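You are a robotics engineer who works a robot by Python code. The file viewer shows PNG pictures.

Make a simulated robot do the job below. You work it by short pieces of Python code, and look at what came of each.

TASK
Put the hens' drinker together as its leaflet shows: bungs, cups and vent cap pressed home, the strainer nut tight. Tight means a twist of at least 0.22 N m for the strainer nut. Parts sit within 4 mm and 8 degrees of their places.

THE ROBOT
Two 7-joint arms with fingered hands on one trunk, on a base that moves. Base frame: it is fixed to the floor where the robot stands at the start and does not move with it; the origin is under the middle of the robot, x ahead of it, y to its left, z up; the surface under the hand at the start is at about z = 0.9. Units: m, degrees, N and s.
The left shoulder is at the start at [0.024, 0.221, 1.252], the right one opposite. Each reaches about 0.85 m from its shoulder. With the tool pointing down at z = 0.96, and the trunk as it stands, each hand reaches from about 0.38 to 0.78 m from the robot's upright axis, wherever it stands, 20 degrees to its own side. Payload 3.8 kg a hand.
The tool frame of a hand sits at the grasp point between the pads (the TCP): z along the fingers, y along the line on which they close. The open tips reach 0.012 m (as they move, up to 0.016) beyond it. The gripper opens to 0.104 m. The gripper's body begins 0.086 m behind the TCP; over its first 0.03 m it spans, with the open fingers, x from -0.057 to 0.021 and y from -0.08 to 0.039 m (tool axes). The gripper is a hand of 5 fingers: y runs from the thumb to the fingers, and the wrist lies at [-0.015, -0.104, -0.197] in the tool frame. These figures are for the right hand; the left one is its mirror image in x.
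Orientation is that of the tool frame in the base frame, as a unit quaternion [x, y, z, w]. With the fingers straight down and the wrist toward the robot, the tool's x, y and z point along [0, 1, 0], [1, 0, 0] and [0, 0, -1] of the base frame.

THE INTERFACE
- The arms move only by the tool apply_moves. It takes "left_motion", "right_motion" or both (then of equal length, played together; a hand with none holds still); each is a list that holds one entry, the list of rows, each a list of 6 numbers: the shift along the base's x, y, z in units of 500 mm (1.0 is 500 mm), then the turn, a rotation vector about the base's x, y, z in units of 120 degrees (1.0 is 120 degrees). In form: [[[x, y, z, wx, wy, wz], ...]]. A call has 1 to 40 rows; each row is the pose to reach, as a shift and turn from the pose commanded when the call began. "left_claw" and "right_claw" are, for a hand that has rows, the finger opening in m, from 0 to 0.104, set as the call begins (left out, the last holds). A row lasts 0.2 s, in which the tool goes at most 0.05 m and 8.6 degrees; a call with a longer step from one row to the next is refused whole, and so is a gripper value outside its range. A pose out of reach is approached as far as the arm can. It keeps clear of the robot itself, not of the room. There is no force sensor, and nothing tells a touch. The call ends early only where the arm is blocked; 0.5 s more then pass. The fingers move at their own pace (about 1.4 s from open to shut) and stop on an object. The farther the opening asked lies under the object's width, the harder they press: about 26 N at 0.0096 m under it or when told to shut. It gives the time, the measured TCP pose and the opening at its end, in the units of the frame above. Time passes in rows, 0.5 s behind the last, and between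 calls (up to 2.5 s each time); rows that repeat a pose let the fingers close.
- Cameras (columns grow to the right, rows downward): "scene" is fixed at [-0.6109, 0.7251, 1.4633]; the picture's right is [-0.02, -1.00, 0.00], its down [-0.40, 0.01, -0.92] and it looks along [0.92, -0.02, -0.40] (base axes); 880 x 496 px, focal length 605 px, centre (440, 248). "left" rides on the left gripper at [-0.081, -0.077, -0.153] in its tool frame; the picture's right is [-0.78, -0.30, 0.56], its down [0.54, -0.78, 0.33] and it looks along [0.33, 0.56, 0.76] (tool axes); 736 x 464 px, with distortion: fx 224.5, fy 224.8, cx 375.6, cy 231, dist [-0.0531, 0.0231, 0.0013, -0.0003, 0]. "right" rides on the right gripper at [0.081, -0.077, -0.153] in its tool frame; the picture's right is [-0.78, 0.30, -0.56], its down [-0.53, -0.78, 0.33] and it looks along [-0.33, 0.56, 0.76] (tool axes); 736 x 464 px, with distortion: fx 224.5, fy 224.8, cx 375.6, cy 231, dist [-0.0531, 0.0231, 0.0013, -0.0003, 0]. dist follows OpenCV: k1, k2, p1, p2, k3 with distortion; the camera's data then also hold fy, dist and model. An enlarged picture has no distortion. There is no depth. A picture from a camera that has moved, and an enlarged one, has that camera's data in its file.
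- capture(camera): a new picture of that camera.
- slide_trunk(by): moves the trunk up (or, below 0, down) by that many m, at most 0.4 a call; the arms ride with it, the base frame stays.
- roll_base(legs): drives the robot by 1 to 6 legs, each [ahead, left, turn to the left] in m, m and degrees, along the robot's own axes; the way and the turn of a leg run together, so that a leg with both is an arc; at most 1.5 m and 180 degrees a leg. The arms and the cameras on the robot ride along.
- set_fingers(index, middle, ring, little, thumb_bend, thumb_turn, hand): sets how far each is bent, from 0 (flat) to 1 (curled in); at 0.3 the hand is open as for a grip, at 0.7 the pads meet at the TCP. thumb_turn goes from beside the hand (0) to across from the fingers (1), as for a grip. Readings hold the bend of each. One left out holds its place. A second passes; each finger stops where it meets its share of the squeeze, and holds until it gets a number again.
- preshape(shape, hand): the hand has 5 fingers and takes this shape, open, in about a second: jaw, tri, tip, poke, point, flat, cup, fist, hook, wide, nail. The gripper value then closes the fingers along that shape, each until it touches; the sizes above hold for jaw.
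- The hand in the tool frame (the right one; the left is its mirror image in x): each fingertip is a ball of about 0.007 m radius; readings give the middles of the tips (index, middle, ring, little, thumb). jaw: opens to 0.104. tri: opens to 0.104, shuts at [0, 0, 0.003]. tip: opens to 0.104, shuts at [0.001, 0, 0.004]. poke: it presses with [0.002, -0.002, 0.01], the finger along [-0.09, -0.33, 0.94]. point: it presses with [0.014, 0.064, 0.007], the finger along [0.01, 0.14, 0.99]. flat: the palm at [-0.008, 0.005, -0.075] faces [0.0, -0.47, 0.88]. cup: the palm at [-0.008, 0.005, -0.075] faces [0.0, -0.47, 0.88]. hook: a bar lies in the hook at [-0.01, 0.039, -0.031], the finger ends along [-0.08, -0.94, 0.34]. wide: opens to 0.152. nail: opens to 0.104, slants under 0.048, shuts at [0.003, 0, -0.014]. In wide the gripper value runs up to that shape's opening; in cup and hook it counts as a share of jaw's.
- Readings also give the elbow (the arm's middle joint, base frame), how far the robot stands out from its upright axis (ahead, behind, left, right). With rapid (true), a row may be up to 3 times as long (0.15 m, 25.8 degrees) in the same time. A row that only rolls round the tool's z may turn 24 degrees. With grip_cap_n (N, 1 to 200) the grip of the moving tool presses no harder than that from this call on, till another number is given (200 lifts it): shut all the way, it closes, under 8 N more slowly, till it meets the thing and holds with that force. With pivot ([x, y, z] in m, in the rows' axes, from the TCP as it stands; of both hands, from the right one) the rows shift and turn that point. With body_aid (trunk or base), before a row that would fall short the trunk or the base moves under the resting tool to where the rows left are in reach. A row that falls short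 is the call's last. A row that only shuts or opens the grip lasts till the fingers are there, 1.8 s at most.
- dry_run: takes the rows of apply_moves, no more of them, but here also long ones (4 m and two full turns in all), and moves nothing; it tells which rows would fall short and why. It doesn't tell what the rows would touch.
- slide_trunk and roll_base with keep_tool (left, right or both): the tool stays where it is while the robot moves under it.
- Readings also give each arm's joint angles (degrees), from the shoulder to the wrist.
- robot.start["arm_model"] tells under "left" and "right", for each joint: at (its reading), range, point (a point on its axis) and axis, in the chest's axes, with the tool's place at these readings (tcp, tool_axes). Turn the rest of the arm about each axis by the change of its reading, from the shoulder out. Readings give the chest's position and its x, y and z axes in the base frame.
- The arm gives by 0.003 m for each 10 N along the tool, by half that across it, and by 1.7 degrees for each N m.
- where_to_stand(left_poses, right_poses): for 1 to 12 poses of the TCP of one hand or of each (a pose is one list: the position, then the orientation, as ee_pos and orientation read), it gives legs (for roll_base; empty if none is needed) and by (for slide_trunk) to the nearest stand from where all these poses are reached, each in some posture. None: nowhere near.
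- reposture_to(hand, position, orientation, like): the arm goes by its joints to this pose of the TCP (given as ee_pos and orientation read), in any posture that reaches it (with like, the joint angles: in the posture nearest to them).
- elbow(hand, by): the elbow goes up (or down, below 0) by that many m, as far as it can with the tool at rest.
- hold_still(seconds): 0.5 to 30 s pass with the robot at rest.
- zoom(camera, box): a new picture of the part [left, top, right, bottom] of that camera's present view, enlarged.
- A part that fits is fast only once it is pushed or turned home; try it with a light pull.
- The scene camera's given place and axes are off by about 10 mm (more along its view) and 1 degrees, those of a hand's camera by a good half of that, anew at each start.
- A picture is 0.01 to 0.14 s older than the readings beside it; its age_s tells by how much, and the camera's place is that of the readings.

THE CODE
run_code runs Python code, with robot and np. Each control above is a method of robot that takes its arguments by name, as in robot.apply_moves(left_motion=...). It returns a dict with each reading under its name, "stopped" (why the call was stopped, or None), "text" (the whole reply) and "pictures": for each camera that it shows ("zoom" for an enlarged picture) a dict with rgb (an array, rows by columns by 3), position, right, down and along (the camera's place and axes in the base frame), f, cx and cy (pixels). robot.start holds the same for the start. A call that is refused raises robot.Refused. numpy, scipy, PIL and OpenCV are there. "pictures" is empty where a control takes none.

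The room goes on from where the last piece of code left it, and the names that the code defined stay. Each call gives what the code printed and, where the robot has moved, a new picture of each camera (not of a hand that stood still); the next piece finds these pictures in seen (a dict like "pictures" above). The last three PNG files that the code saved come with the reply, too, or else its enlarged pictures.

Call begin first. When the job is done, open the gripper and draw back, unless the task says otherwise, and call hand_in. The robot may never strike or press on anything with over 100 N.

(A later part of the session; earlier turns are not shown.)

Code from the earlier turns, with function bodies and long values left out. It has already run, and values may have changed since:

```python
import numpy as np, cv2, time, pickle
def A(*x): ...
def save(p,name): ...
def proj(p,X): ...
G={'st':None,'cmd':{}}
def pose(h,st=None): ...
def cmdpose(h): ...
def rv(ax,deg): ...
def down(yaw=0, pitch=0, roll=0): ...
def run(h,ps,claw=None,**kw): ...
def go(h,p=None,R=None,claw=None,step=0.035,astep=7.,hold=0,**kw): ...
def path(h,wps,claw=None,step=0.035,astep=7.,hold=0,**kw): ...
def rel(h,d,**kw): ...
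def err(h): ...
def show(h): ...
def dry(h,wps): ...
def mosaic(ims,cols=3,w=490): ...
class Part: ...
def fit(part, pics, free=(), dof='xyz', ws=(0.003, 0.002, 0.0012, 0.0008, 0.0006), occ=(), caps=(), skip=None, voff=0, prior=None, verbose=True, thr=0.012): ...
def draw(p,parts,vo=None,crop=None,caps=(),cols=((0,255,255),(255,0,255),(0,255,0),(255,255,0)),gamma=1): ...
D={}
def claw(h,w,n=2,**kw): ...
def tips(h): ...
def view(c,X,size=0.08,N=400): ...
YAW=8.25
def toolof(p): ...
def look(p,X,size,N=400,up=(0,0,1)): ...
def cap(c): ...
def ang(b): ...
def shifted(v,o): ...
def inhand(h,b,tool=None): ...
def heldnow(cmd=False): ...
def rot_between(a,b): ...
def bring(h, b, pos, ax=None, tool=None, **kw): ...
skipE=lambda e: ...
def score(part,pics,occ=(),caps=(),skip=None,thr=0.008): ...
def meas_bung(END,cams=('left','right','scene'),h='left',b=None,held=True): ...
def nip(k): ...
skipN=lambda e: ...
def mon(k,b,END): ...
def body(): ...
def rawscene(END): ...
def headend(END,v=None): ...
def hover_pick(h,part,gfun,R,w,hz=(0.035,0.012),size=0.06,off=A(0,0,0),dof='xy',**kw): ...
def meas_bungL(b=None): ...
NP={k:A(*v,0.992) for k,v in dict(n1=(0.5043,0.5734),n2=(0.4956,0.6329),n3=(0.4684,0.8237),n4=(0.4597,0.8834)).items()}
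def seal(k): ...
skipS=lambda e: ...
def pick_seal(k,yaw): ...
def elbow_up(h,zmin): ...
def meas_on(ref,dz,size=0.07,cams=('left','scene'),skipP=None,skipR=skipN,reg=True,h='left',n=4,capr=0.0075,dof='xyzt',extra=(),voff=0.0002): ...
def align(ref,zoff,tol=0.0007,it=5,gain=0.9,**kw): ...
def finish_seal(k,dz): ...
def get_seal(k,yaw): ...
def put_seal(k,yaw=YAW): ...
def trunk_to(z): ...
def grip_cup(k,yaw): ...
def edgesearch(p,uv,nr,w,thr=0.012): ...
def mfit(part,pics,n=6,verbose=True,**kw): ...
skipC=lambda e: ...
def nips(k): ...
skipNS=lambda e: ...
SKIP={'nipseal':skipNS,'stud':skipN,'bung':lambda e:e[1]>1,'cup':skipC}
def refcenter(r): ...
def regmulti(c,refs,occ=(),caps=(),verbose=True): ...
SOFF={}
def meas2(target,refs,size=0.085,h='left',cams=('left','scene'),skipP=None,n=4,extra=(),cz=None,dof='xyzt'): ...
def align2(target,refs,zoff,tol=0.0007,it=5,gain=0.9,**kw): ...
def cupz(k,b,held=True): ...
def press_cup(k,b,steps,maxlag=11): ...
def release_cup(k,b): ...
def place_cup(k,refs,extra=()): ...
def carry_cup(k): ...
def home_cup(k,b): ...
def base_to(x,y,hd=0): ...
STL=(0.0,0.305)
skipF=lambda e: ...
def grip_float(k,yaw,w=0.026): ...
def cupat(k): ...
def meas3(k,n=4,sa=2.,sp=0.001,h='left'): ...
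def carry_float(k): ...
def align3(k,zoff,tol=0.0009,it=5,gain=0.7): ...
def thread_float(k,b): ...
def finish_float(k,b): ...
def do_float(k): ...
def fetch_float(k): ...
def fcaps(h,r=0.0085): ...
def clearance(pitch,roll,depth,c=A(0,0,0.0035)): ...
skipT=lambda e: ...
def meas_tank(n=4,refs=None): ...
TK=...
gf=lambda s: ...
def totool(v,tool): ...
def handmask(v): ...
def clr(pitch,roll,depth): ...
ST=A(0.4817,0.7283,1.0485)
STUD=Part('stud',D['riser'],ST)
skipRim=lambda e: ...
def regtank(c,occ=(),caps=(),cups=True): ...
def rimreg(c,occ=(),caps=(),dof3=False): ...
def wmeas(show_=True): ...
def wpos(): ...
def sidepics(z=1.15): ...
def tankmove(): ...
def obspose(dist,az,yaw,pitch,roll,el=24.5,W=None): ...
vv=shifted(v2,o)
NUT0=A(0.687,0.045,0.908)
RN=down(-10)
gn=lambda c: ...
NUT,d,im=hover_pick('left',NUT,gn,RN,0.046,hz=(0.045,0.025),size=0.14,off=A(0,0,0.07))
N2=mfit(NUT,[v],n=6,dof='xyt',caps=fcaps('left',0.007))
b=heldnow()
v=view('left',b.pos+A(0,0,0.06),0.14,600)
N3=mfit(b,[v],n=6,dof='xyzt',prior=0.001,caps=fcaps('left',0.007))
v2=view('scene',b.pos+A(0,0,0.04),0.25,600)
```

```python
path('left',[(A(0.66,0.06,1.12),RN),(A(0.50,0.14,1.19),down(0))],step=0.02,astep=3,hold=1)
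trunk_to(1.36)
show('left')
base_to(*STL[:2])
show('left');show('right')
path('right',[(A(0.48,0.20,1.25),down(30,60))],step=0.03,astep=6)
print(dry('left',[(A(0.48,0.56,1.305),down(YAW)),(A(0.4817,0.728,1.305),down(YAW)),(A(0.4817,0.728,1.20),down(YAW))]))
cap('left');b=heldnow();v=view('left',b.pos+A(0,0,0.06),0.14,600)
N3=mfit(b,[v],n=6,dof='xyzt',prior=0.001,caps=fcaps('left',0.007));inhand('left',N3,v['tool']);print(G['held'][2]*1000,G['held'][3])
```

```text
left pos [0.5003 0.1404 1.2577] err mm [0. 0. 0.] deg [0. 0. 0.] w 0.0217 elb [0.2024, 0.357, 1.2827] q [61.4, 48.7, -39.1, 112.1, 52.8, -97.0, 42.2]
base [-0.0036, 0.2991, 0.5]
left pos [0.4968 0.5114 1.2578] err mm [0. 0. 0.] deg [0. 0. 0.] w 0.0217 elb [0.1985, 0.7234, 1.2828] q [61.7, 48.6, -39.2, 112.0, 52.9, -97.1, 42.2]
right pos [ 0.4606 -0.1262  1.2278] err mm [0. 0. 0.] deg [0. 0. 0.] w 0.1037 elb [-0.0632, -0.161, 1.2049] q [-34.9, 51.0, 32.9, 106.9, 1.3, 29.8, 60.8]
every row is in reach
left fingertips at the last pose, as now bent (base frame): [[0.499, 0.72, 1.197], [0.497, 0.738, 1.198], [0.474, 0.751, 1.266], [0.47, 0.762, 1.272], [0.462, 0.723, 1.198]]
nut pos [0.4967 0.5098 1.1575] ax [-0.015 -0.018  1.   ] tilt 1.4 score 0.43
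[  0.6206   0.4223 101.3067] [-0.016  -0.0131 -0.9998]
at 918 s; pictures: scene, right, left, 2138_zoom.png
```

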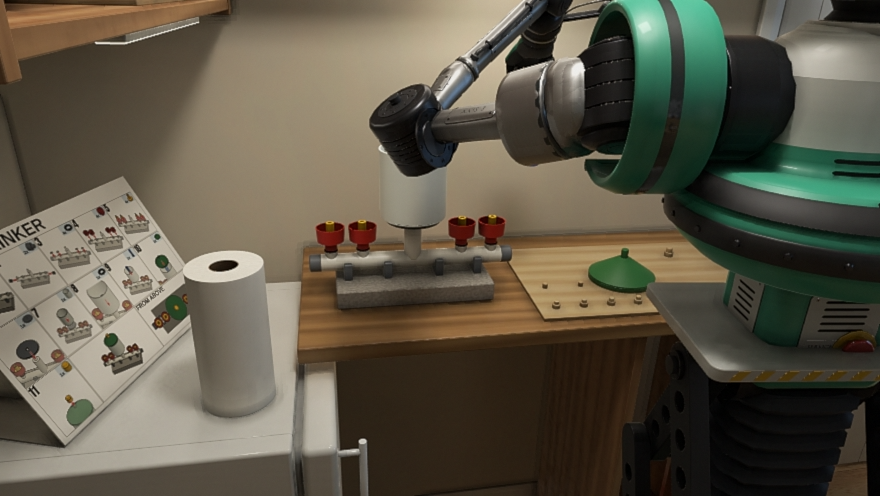

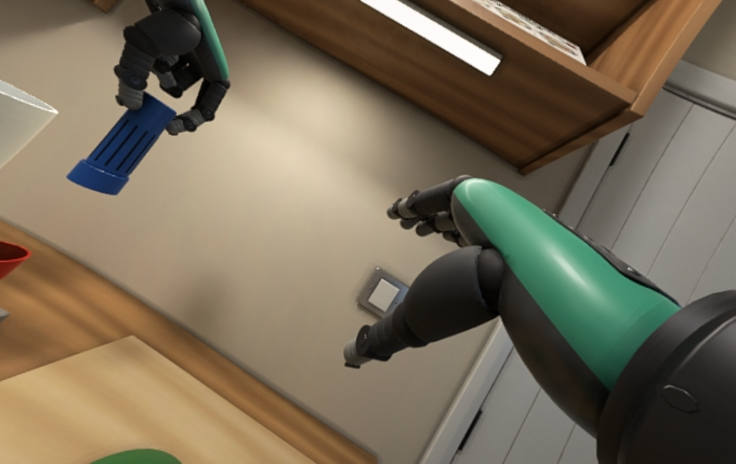

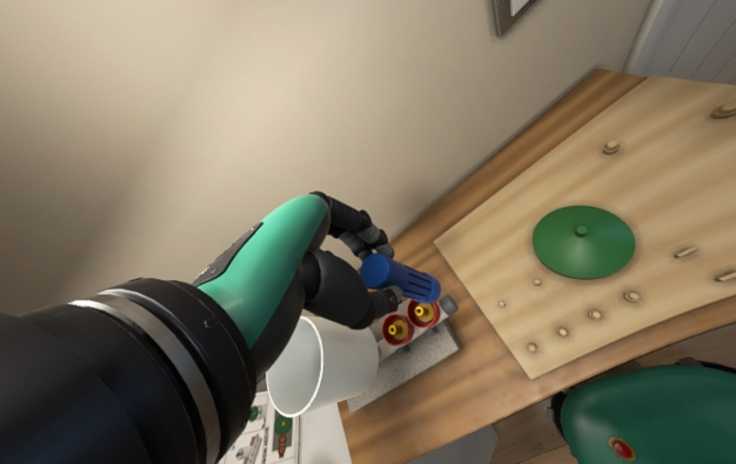

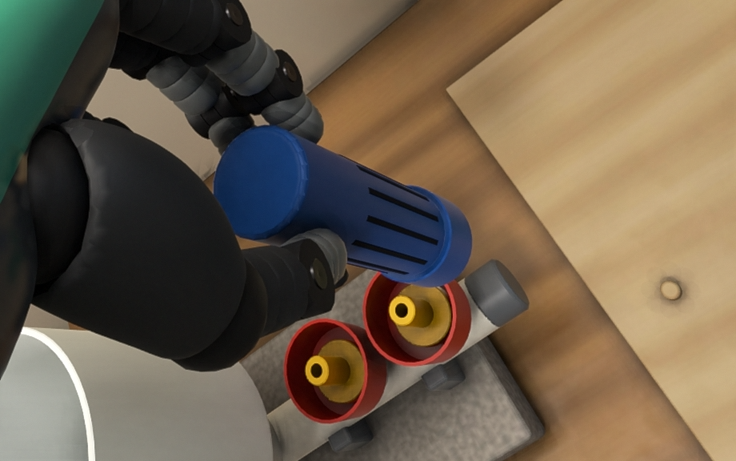

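```python
go('left',A(0.48,0.58,1.305),down(YAW),step=0.02,hold=1);show('left')
path('right',[(A(0.50,0.32,1.29),down(60,78))],step=0.03,astep=6,hold=1)
cap('right');cap('left');cap('scene');b=heldnow()
vs=[view(c,b.pos+A(0,0,0.06),0.16,600) for c in ('left','right')]
N3=mfit(b,vs,n=6,dof='xyzt',voff=0.0007,caps=fcaps('left',0.007));inhand('left',N3,vs[0]['tool']);print(G['held'][2]*1000,G['held'][3])
v3=view('right',A(0.45,0.62,1.42),0.6,600)
save(mosaic([draw(vs[0],N3,gamma=0.7),draw(vs[1],N3,gamma=0.7),draw(v3,[]) if v3 else draw(vs[0],[])],3,600),'a.png')
```

```text
left pos [0.4803 0.5793 1.3064] err mm [ 0.3 -0.7  1.4] deg [0.4 0.3 0. ] w 0.0224 elb [0.1767, 0.7477, 1.3049] q [64.4, 55.2, -33.1, 111.1, 57.2, -103.1, 41.7]
nut pos [0.4797 0.5804 1.2058] ax [ 0.    -0.026  1.   ] tilt 1.5 score 0.57
[  0.7984  -0.4065 100.7617] [-0.0172 -0.0079 -0.9998]
at 921 s; pictures: scene, right, left, a.png
```

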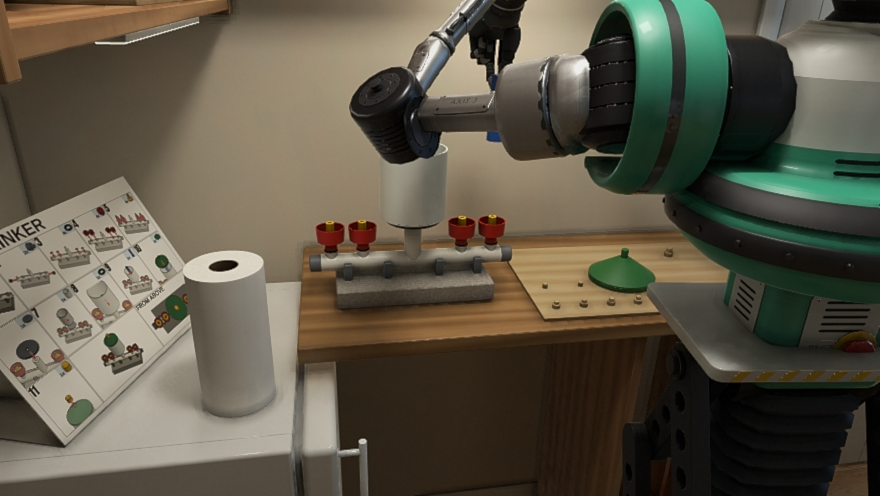

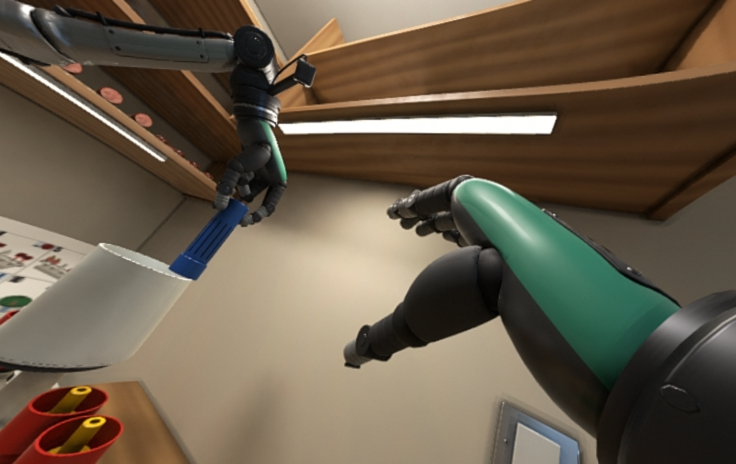

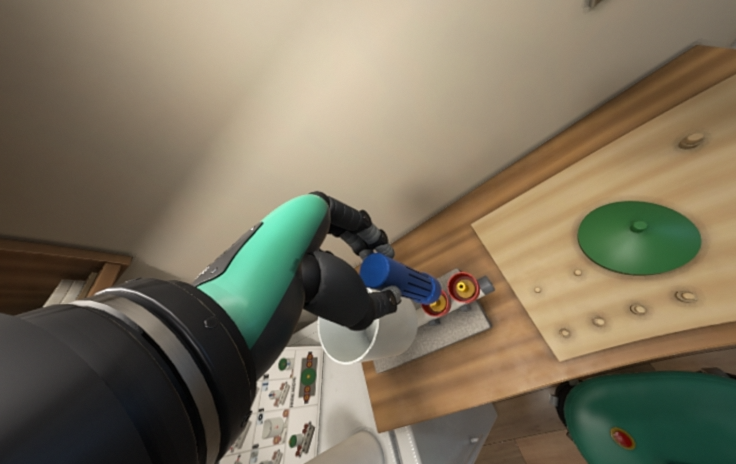

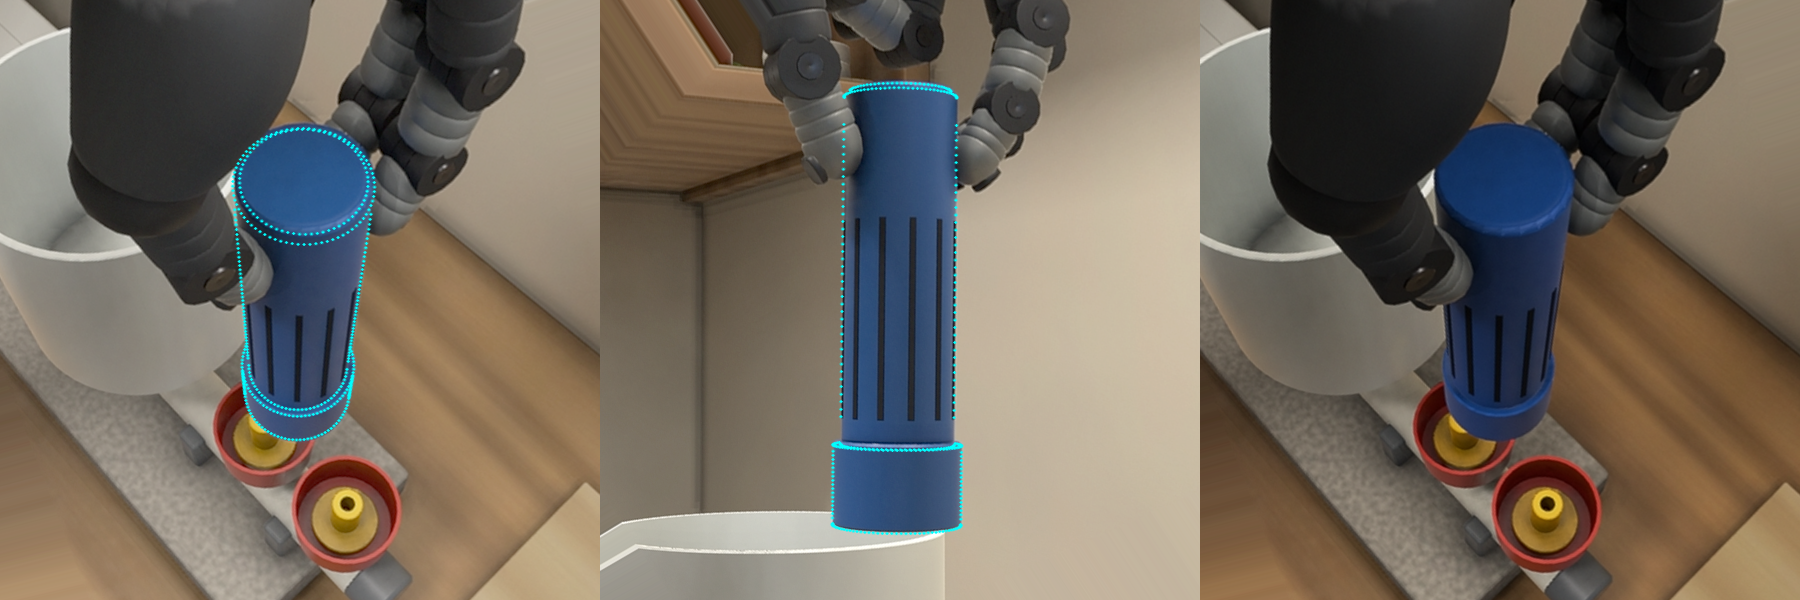

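```python
go('left',A(0.4817,0.728,1.305),down(YAW),step=0.015,hold=1);show('left')
rel('left',[0,0,-0.075],step=0.012,hold=1);show('left')
elbow_up('left',1.35);show('left')
pz=A(0.4817,0.728,1.18)
for seq in ([30,50,70,85],[-20,-40,-60,-80]):
    print(seq,dry('left',[(pz,down(YAW))]+[(pz,down(y)) for y in seq]))
```

```text
left pos [0.4799 0.7259 1.3076] err mm [-1.8 -2.1  2.6] deg [ 0.3 -0.3 -0.1] w 0.0229 elb [0.1095, 0.789, 1.3194] q [55.0, 70.7, -22.9, 99.6, 66.6, -90.7, 22.5]
left pos [0.4811 0.7255 1.2296] err mm [-0.6 -2.5 -0.4] deg [ 0.3 -0.3 -0.1] w 0.0232 elb [0.0737, 0.8004, 1.3241] q [42.1, 78.2, -25.0, 104.2, 68.4, -75.8, 26.8]
left pos [0.481  0.7256 1.2293] err mm [0. 0. 0.] deg [0. 0. 0.] w 0.0228 elb [0.0675, 0.8033, 1.3447] q [51.8, 81.5, -37.9, 104.3, 70.7, -72.0, 28.2]
[30, 50, 70, 85] every row is in reach
left fingertips at the last pose, as now bent (base frame): [[0.492, 0.745, 1.178], [0.476, 0.748, 1.179], [0.457, 0.728, 1.247], [0.444, 0.727, 1.253], [0.48, 0.709, 1.179]]
[-20, -40, -60, -80] every row is in reach
left fingertips at the last pose, as now bent (base frame): [[0.476, 0.711, 1.178], [0.493, 0.713, 1.179], [0.506, 0.737, 1.247], [0.517, 0.741, 1.253], [0.478, 0.749, 1.179]]
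at 927 s; pictures: scene, left
```

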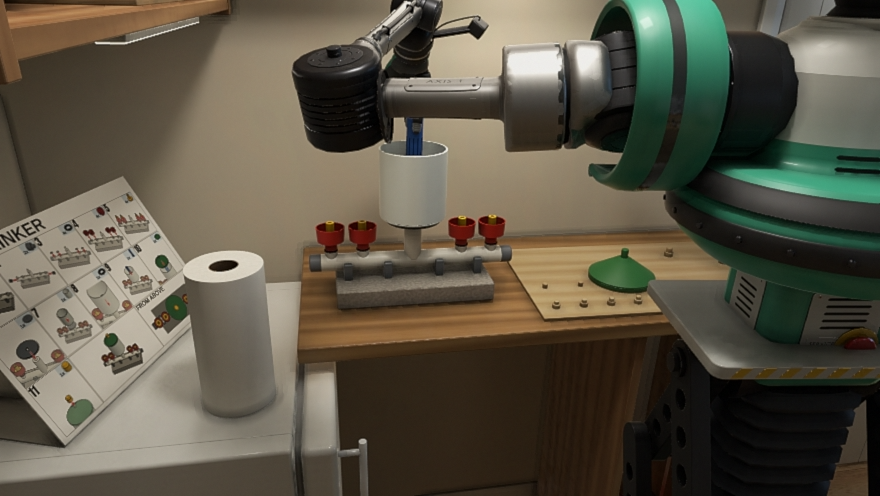

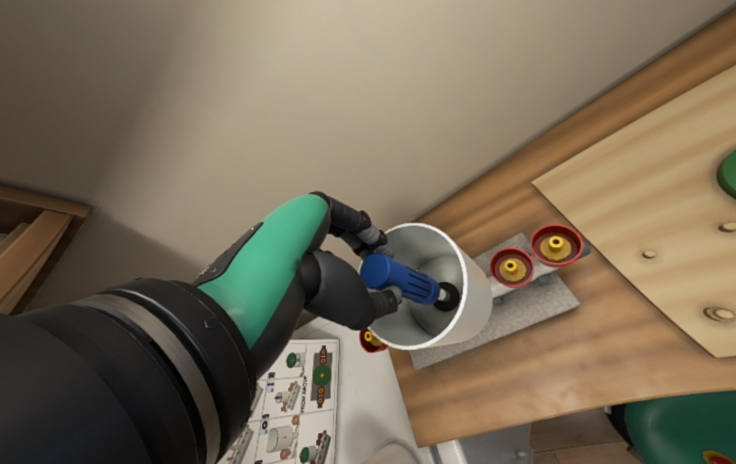

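```python
claw('left',0.0,3,grip_cap_n=15)
rel('left',[0.0005,0.002,-0.026],step=0.008,hold=1)
WS=Part('ring',D['washer'],A(0.4809,0.729,1.0605))
def nmeas(right=True,dof='xyzt',size=0.17):
    cap('left');b=heldnow();cp=fcaps('left',0.007)
    o=rimreg('left',[b],fcaps('left',0.008))
    X=b.pos+A(0,0,0.035)
    vl=shifted(view('left',X,size,680),o);b.pos=b.pos+o
    vs=[vl]
    if right:
        cap('right');o2=rimreg('right',[b],fcaps('left',0.008))
        vs.append(shifted(view('right',b.pos+A(0,0,0.09),0.1,500),o2))
    n=mfit(b,vs,n=6,dof=dof,voff=0.0003,prior=0.001,caps=cp,occ=[TK])
    inhand('left',n,vl['tool'])
    v2=shifted(view('left',A(ST[0],ST[1],1.078),0.06,500),o)
    s=fit(STUD,[v2],dof='xy',occ=[n,TK],skip=SKIP.get('stud'),thr=0.008,verbose=False)
    print('stud',((s.pos-ST)*1000).round(2),getattr(s,'q',None),'nut-ST',((n.pos-ST)*1000).round(2),'tilt',np.degrees(n.ax[:2]).round(2),'inhand',(G['held'][2]*1000).round(1),G['held'][3].round(3),'lag',err('left')[0].round(1),err('left')[1].round(2))
    G['ims']=[draw(v_,[n],gamma=0.7) for v_ in vs]+[draw(v2,[s,n],gamma=0.7)]
    return n,s
n,s=nmeas()
save(mosaic(G['ims'],3,600),'a.png')
```

```text
rim left [-0.81 -0.19  1.62] n 157 med 0.11 inl 0.75
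  rim right [-2.72 -0.02  0.17] n 247 med 0.23 inl 0.46
nut pos [0.4808 0.7285 1.1051] ax [-0.001 -0.009  1.   ] tilt 0.5 score 0.52
stud [-3.13 -2.29  0.  ] (32, 0.0649812357920589, 0.71875) nut-ST [-0.87  0.18 56.57] tilt [-0.03 -0.49] inhand [  0.   -0.7 100.5] [-0.002  0.002 -1.   ] lag [ 0.1 -0.2  1.6] [0. 0. 0.]
at 929 s; pictures: scene, left, a.png
```

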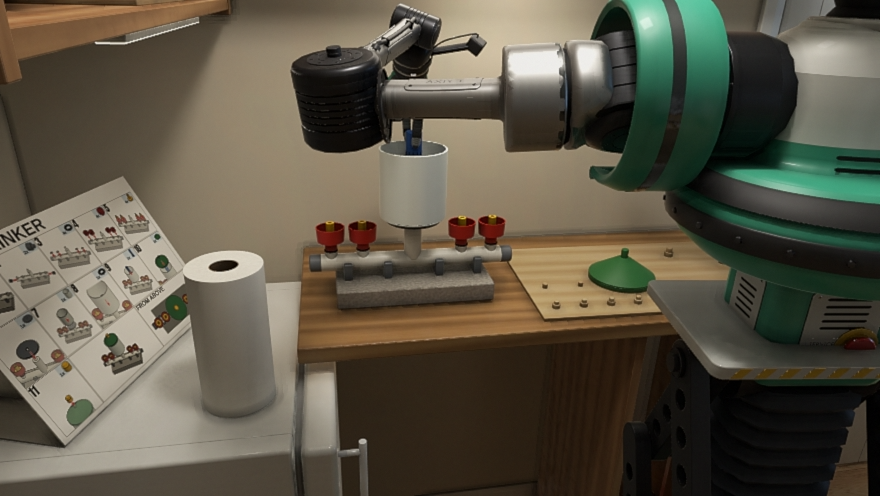

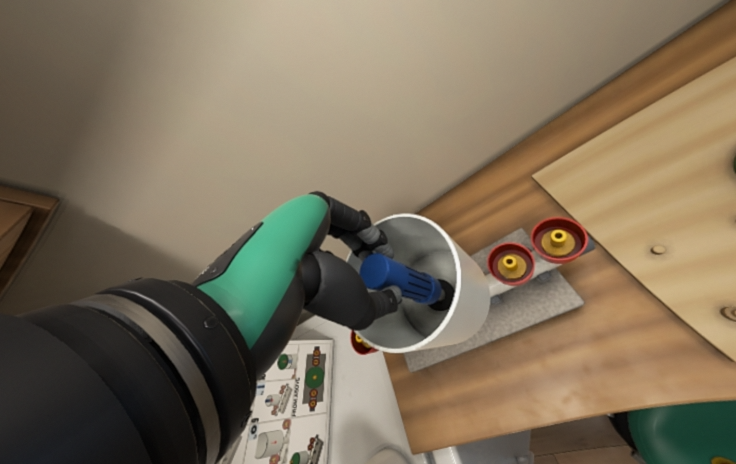

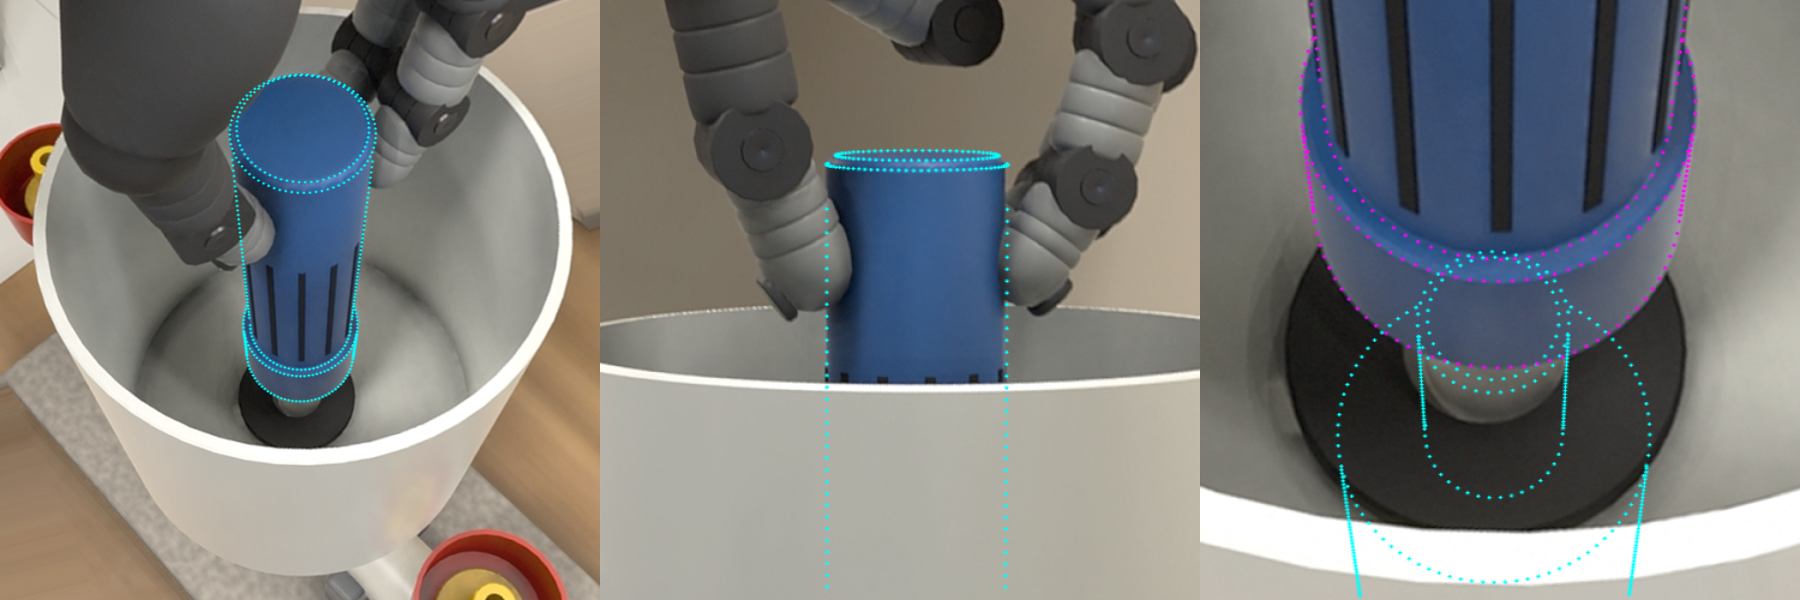

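```python
top=fit(Part('ring',{'R':0.0075,'t':0.0002,'ri':0.001},A(0.4817,0.728,1.0808)),[vv],dof='xy',thr=0.008)
wsh=fit(Part('ring',D['washer'],A(0.4817,0.728,1.0615)),[vv],dof='xy',free=('R',),thr=0.008)
print('cam',vv['position'],'stud',(top.pos-ST)*1000,'washer',(wsh.pos-ST)*1000,wsh.d if hasattr(wsh,'d') else '')
im0=draw(vv,[top,wsh],gamma=0.7)
p,R=cmdpose('left')
path('left',[(p,down(y)) for y in (25,45,60)],astep=5,hold=1);show('left')
n,s=nmeas()
save(mosaic([im0]+G['ims'],2,600),'a.png')
```

```text
ring pos [0.4808 0.7288 1.0808] ax [0. 0. 1.] tilt 0.0 {} n 78 med 0.04 inl 1.00
ring pos [0.4806 0.7292 1.0615] ax [0. 0. 1.] tilt 0.0 {'R': 20.84} n 193 med 0.21 inl 0.49
cam [0.4761 0.728  1.3979] stud [-0.878   0.4748 32.3   ] washer [-1.0856  0.8794 13.    ] {'R': np.float64(0.02083576532601855), 't': 0.003, 'ri': 0.008199999999999999}
left pos [0.4817 0.73   1.2044] err mm [0.2 2.4 1.1] deg [-0.3 -0.1  0.2] w 0.0226 elb [0.131, 0.7795, 1.3153] q [61.6, 67.7, -48.7, 103.0, 44.9, -103.1, 80.3]
  rim left [-1.38 -0.68 -0.57] n 160 med 0.10 inl 0.75
  rim right [-2.21  0.35  0.17] n 248 med 0.22 inl 0.47
nut pos [0.4808 0.7286 1.1046] ax [-0.002  0.003  1.   ] tilt 0.2 score 0.47
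stud [-1.16  1.04  0.  ] (9, 0.05150302951412413, 0.6666666666666666) nut-ST [-0.91  0.33 56.12] tilt [-0.11  0.19] inhand [ -0.   -0.7 100.4] [-0.    -0.002 -1.   ] lag [0.2 2.4 1.1] [-0.25 -0.05  0.2 ]
at 932 s; pictures: scene, left, a.png
```

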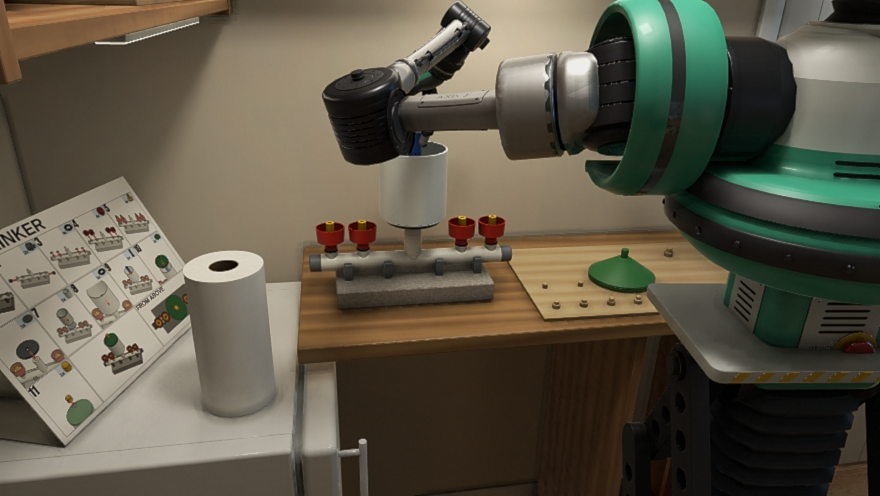

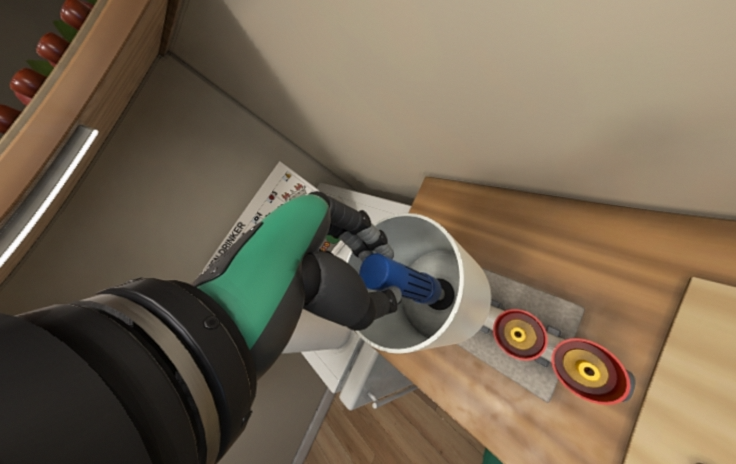

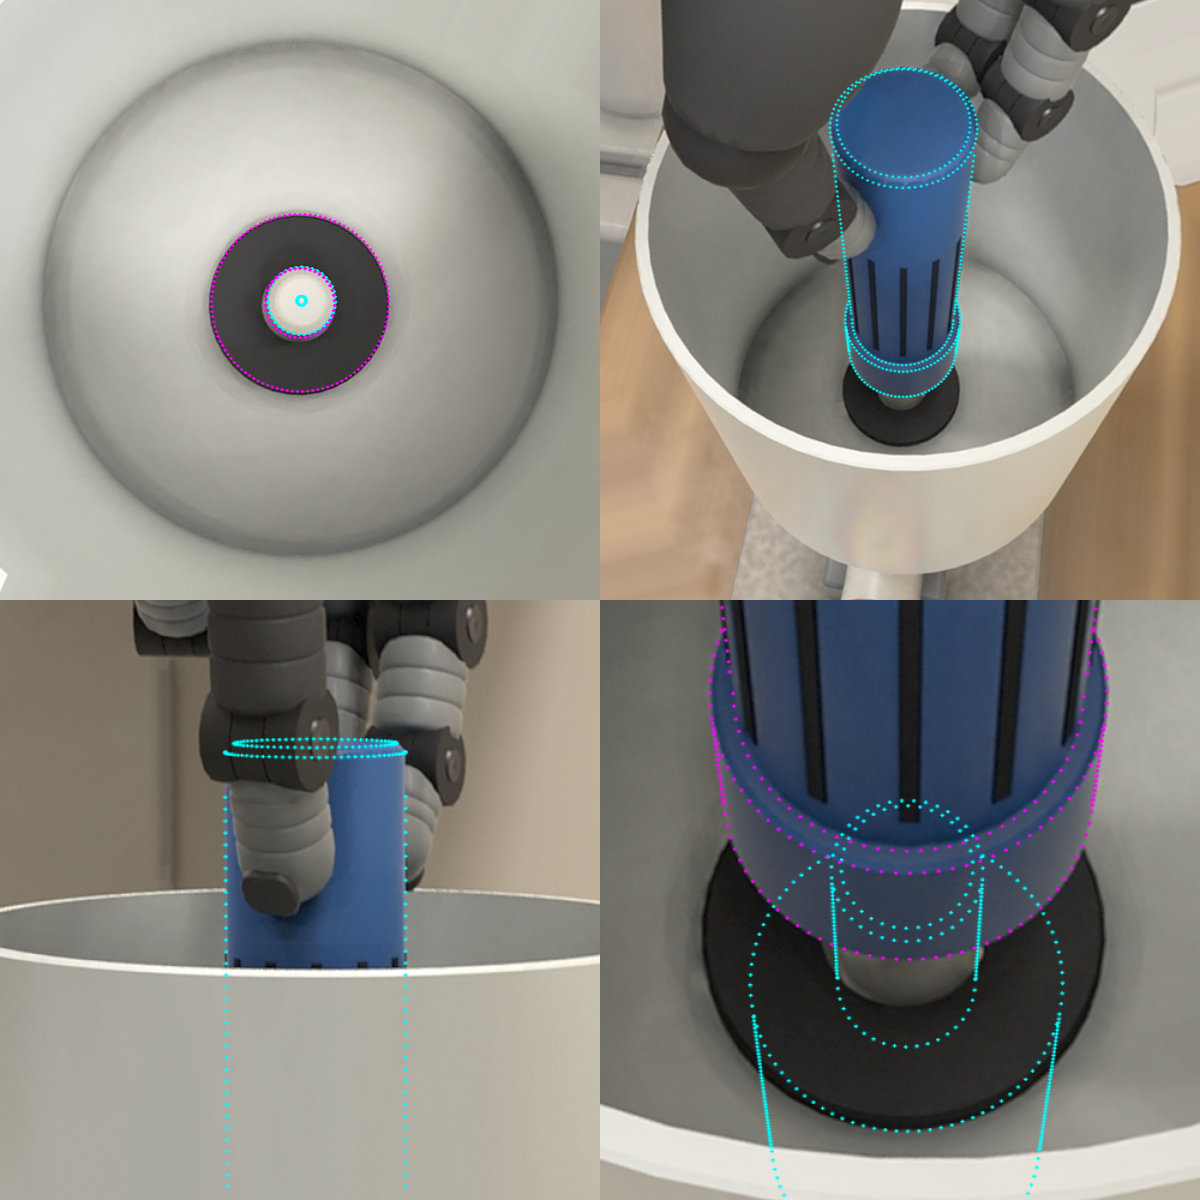

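```python
SXY=ST[:2]+A(-0.0009,0.0005)
import io,contextlib
def quiet(f,*a,**k):
    with contextlib.redirect_stdout(io.StringIO()): return f(*a,**k)
def nm(held=True,prev=None,dof='xyzt'):
    cap('left');b=heldnow() if held else prev;cp=fcaps('left',0.007)
    o=quiet(rimreg,'left',[b],fcaps('left',0.008))
    vl=shifted(view('left',b.pos+A(0,0,0.05),0.15,680),o)
    if held: b.pos=b.pos+o
    cap('right');o2=quiet(rimreg,'right',[b],fcaps('left',0.008))
    vr=shifted(view('right',b.pos+A(0,0,0.10),0.08,500),o2)
    n=mfit(b,[vl,vr],n=6,dof=dof,voff=0.0003,prior=0.001,caps=cp,occ=[TK],verbose=False)
    if held: inhand('left',n,vl['tool'])
    e=err('left')
    print('nut off',((n.pos[:2]-SXY)*1000).round(1),'z %.4f'%n.pos[2],'tilt',np.degrees(n.ax[:2]).round(1),'sc %.2f'%n.score,'| inhand',(G['held'][2]*1000).round(1) if held else '','lag',e[0].round(1),e[1].round(2),'reg',(o*1000).round(1))
    G['ims']=[draw(vl,[n],gamma=0.7),draw(vr,[n],gamma=0.7)];G['vs']=[vl,vr];G['o']=o
    return n
rel('left',[0,0,-0.019],step=0.005,hold=1);n=nm()
for i in range(3):
    d=SXY-n.pos[:2]
    if np.hypot(*d)<0.0006: break
    rel('left',[d[0]*0.8,d[1]*0.8,0],step=0.002,hold=1);n=nm()
for i in range(5):
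    d=SXY-n.pos[:2]
    rel('left',[d[0]*0.4,d[1]*0.4,-0.0025],step=0.0013,hold=1);n=nm()
    if err('left')[0][2]>2.8: break
save(mosaic(G['ims'],2,600),'a.png')
```

```text
nut off [ 0.4 -0.5] z 1.0873 tilt [-0.7  0.1] sc 0.39 | inhand [ -1.    0.1 100.6] lag [1.1 0.4 1.9] [-0.33  0.09  0.09] reg [-0.9  0.3  1.6]
nut off [ 0.4 -0.5] z 1.0855 tilt [-0.5 -0. ] sc 0.40 | inhand [ -0.3   0.5 101. ] lag [1.6 0.4 1.6] [-0.33  0.09  0.09] reg [-1.6 -0.4  0.6]
nut off [-0.5 -0.3] z 1.0860 tilt [-0.1 -0. ] sc 0.38 | inhand [ -0.3  -0.7 100.2] lag [ 0.7 -0.2  2.9] [-0.25 -0.05  0.09] reg [-1.2 -0.1 -0.9]
nut off [-2.3 -1.1] z 1.0862 tilt [0.5 0.2] sc 0.36 | inhand [  0.3  -2.1 100.2] lag [ 0.3 -0.4  2.7] [-0.33  0.09  0.09] reg [-1.8 -0.  -0.4]
nut off [-0.3 -0.6] z 1.0827 tilt [0.5 0.1] sc 0.42 | inhand [ 0.1 -2.5 97.9] lag [0.3 0.  1.2] [-0.33  0.09  0.09] reg [-0.8  0.6 -1.2]
nut off [-1.5 -0.6] z 1.0837 tilt [0.5 0.2] sc 0.41 | inhand [ 0.2 -1.9 98.4] lag [-0.3  0.6  2.2] [-0.33  0.09  0.09] reg [-1.4  1.1  0.6]
nut off [-0.9 -0.6] z 1.0819 tilt [0.6 0.1] sc 0.38 | inhand [ 0.4 -2.4 98. ] lag [-0.4 -0.1  2.8] [-0.33  0.09  0.09] reg [-1.9  0.6  1.1]
nut off [-0.8  0.2] z 1.0770 tilt [0.9 0.5] sc 0.43 | inhand [ 1.  -2.1 99.9] lag [-0.1  0.9  2.1] [-0.33  0.09  0.09] reg [-1.5  0.4 -1.2]
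nut off [0.  0.2] z 1.0735 tilt [0.5 1.3] sc 0.47 | inhand [  0.   -2.3 100.6] lag [0.6 0.4 2.9] [-0.33  0.09  0.09] reg [-0.6  1.1  1.1]
at 938 s; pictures: scene, left, a.png
```

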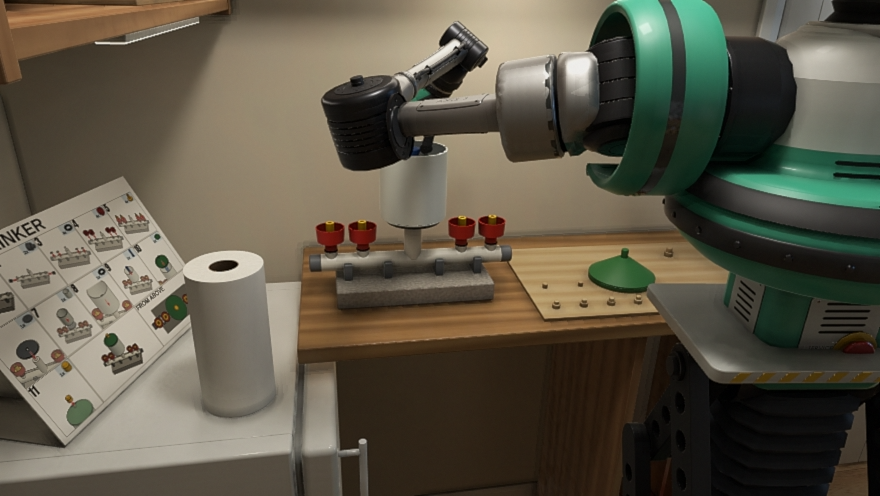

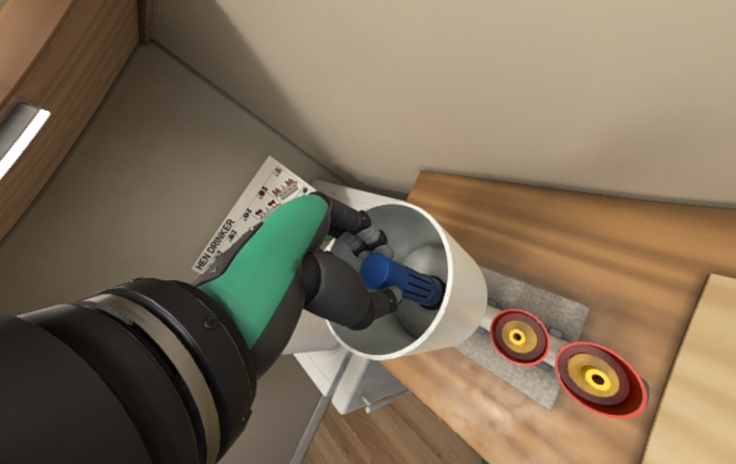

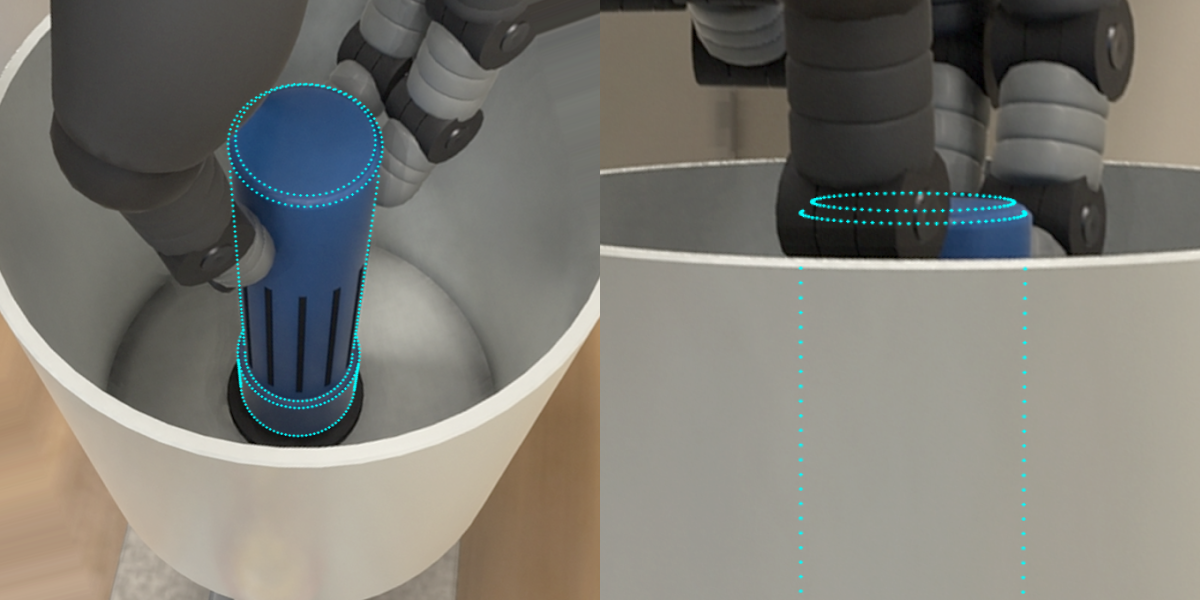

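```python
for i in range(5):
    rel('left',[0,0,-0.002],step=0.001,hold=1);n=nm();print('   TCP z %.4f cmd %.4f'%(pose('left')[0][2],cmdpose('left')[0][2]))
    if err('left')[0][2]>4.5: break
save(mosaic(G['ims'],2,600),'a.png')
```

```text
nut off [-0.2 -0.2] z 1.0716 tilt [0.  0.3] sc 0.45 | inhand [  0.4  -1.2 100.8] lag [-0.2 -0.8  3.4] [-0.33  0.09  0.09] reg [-1.5  1.  -1. ]
   TCP z 1.1732 cmd 1.1698
nut off [-0.1  0. ] z 1.0713 tilt [-0.   0.4] sc 0.47 | inhand [  0.6  -1.2 100.8] lag [-0.2 -0.7  5.2] [-0.28 -0.16  0.09] reg [-1.4  1.  -1.1]
   TCP z 1.1730 cmd 1.1678
at 940 s; pictures: scene, a.png
```

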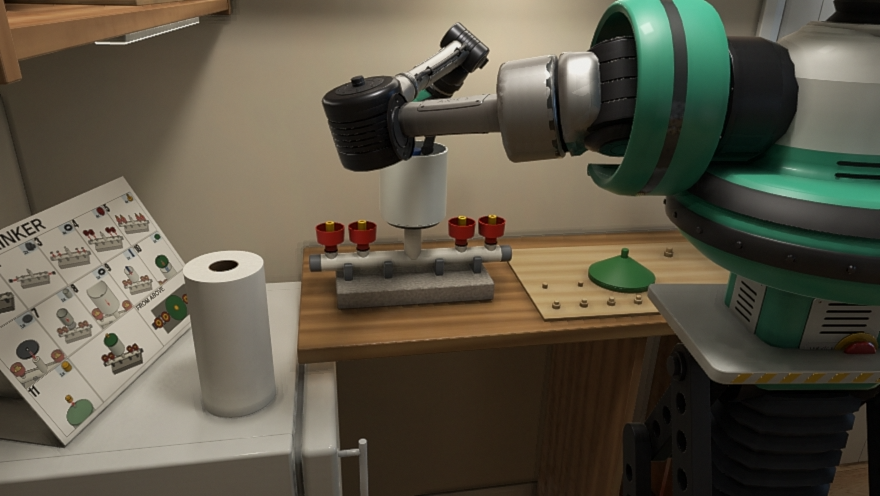

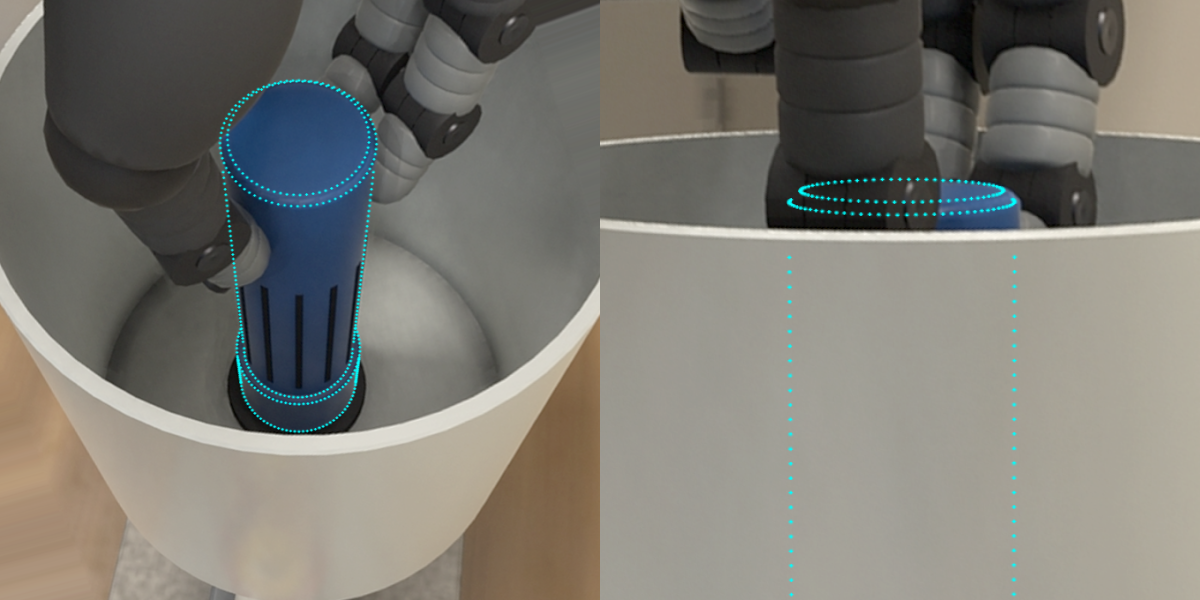

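```python
from scipy.ndimage import map_coordinates
def slots(n,v):
    c=v['position']-n.pos;a0=np.degrees(np.arctan2(c[1],c[0]))
    an=np.arange(-55,55.1,0.25)+a0;prof=0
    for h in np.arange(0.032,0.056,0.003):
        P=n.pos+n.ax*h+0.015*np.stack([np.cos(np.radians(an)),np.sin(np.radians(an)),0*an],1)
        uv=np.array([proj(v,p) for p in P])[:,:2]
        prof=prof+map_coordinates(v['rgb'][...,2].astype(float),[uv[:,1],uv[:,0]],order=1)
    from scipy.ndimage import median_filter,label,center_of_mass
    bg=median_filter(prof,81,mode='nearest');dk=np.clip(1-prof/bg-0.2,0,1);lb,k=label(dk>0)
    return np.array([np.interp(center_of_mass(dk,lb,i+1)[0],np.arange(len(an)),an) for i in range(k) if (lb==i+1).sum()>6])
def yawof(R):
    y=R.apply([0,1,0]);return np.degrees(np.arctan2(y[1],y[0]))
def cupshift():
    cap('scene');out=[]
    for k in ('n1','n4') if isinstance(NP,dict) and 'n1' in NP else (0,3):
        v=shifted(view('scene',cupat(k).pos+A(0,0,0.03),0.08,400),SOFF['cur'])
        c=mfit(cupat(k),[v],n=2,dof='xyz',prior=0.002,skip=SKIP.get('cup'),verbose=False);out.append(((c.pos-cupat(k).pos)*1000).round(1))
    return out
print(NP if not isinstance(NP,dict) else list(NP))
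print(slots(n,G['vs'][0]).round(1),yawof(pose('left')[1]))
print(cupshift())
def turn(dyaw,dz=0,astep=4,ecc=A(0.0003,-0.0007,0)):
    p,R=cmdpose('left');c=p+R.apply(ecc);k=max(1,int(np.ceil(abs(dyaw)/astep)));w=[]
    for i in range(1,k+1):
        Ri=rv([0,0,1],dyaw*i/k)*R;w.append((c-Ri.apply(ecc)+A(0,0,dz*i/k),Ri))
    r=run('left',w+[w[-1]],None)
    return r
rel('left',[0,0,0.0008],hold=1)
for i in range(3):
    turn(-20,-0.0002);n=nm();print('   yaw %.1f'%yawof(pose('left')[1]),'slots',slots(n,G['vs'][0]).round(1),'TCP z %.4f'%pose('left')[0][2])
print(cupshift())
save(mosaic(G['ims'],2,600),'a.png')
```

```text
['n1', 'n2', 'n3', 'n4']
[-103.3  -72.9  -42.4] 60.09247305615876
[array([ 0.6, -0.1,  0. ]), array([-0.2, -0.6, -0.4])]
nut off [-0.1  0.2] z 1.0712 tilt [0.1 0.3] sc 0.46 | inhand [  0.2  -0.9 101. ] lag [ 0.1 -1.4  3. ] [-0.16  0.2  -0.16] reg [-1.2  1.4  0.6]
   yaw 39.8 slots [-123.   -92.5  -62.2] TCP z 1.1714
nut off [ 0.5 -0.1] z 1.0708 tilt [0.1 0.5] sc 0.44 | inhand [  0.3   0.  101.2] lag [-0.3 -1.   3.1] [-0.31  0.36 -0.05] reg [-0.7  1.4  0.1]
   yaw 19.9 slots [-143.2 -112.3  -81.9] TCP z 1.1713
nut off [1.2 0.6] z 1.0708 tilt [-0.2  0.1] sc 0.45 | inhand [  0.1   0.2 101. ] lag [-0.3 -0.9  3. ] [0.   0.16 0.  ] reg [-0.2  1.3  0.9]
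   yaw 0.0 slots [-164.  -133.3 -102.9] TCP z 1.1710
[array([ 0.6, -0.1,  0. ]), array([-0.2, -0.6, -0.3])]
at 944 s; pictures: scene, left, a.png
```

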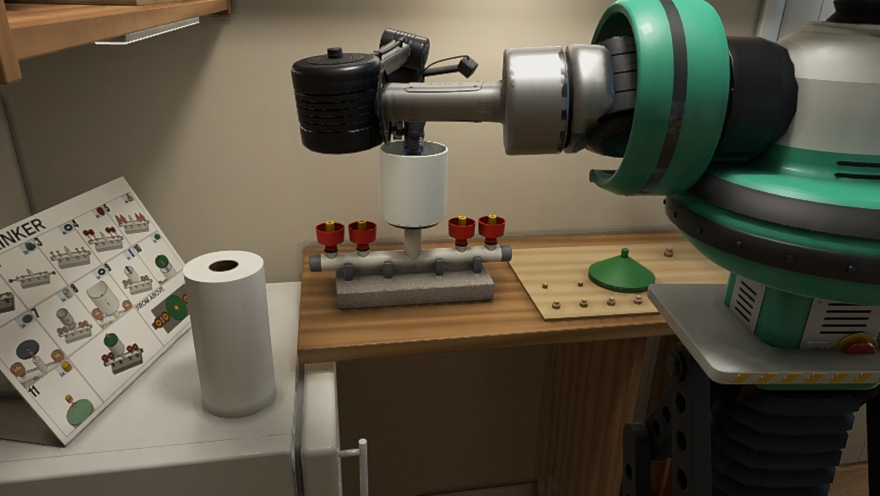

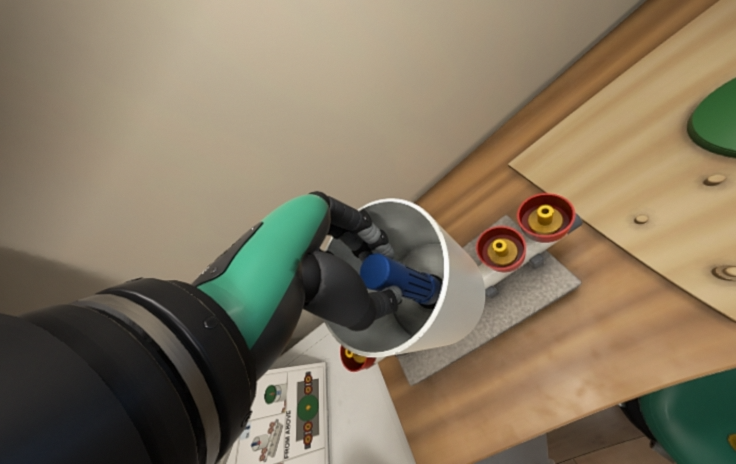

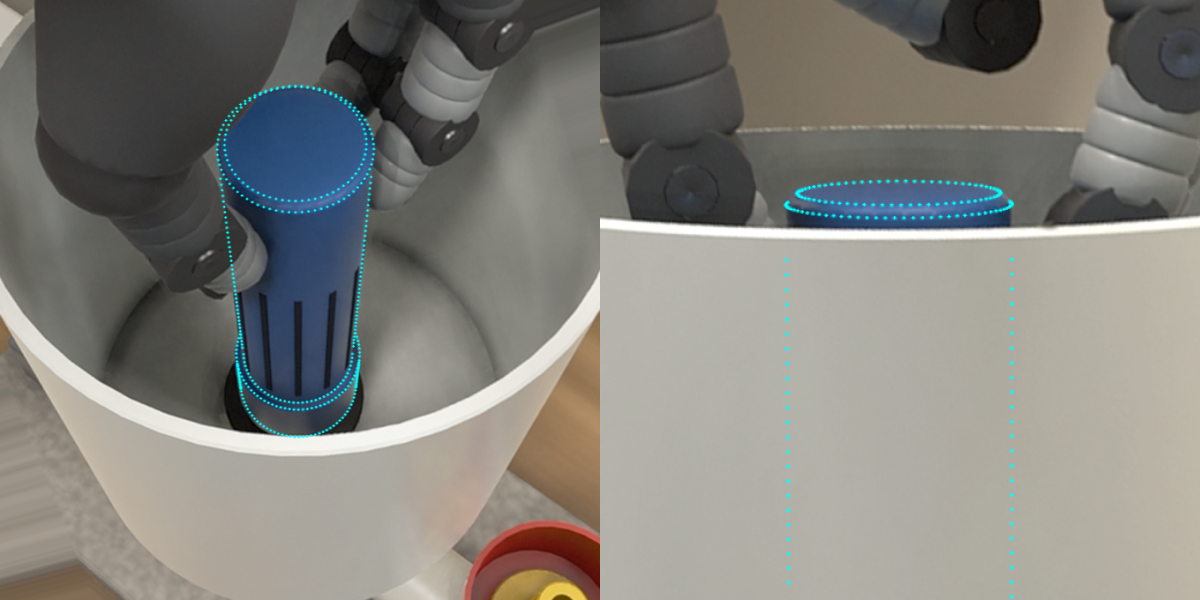

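```python
TOT=60
for i in range(3):
    turn(-20,-0.0002);TOT+=20;n=nm();print('   yaw %.1f'%yawof(pose('left')[1]),'slots',slots(n,G['vs'][0]).round(1),'TCP z %.4f'%pose('left')[0][2])
show('left');print(cupshift())
save(mosaic(G['ims'],2,600),'a.png')
```

```text
nut off [ 2.2 -1.3] z 1.0692 tilt [-0.2  0.9] sc 0.40 | inhand [ -1.3   1.2 102.3] lag [-0.3 -0.9  3.1] [ 0.23 -0.12  0.21] reg [-0.7 -0.1 -0.6]
   yaw -19.8 slots [-189.9 -157.8 -128.2 -102.4] TCP z 1.1709
nut off [ 0.2 -0. ] z 1.0696 tilt [0.6 0. ] sc 0.49 | inhand [ -0.3  -0.5 101.9] lag [-1.5 -0.2  3.8] [ 0.31  0.15 -0.1 ] reg [-1.   1.   0.1]
   yaw -40.1 slots [-204.  -173.6 -143.2] TCP z 1.1714
nut off [0.3 0.1] z 1.0706 tilt [ 0.1 -0.2] sc 0.51 | inhand [ -0.2  -1.1 100.7] lag [-1.2  0.3  3.9] [ 0.    0.   -0.09] reg [-0.8  0.3  0.6]
   yaw -60.1 slots [135.9 166.4 196.6] TCP z 1.1713
left pos [0.4818 0.7288 1.1713] err mm [-1.2  0.3  3.9] deg [ 0.   0.  -0.1] w 0.022 elb [0.1228, 0.7839, 1.3105] q [59.0, 68.9, -44.9, 72.5, 107.3, -83.5, -61.4]
[array([ 0.6, -0.1,  0. ]), array([-0.1, -0.6, -0.4])]
at 948 s; pictures: scene, left, a.png
```

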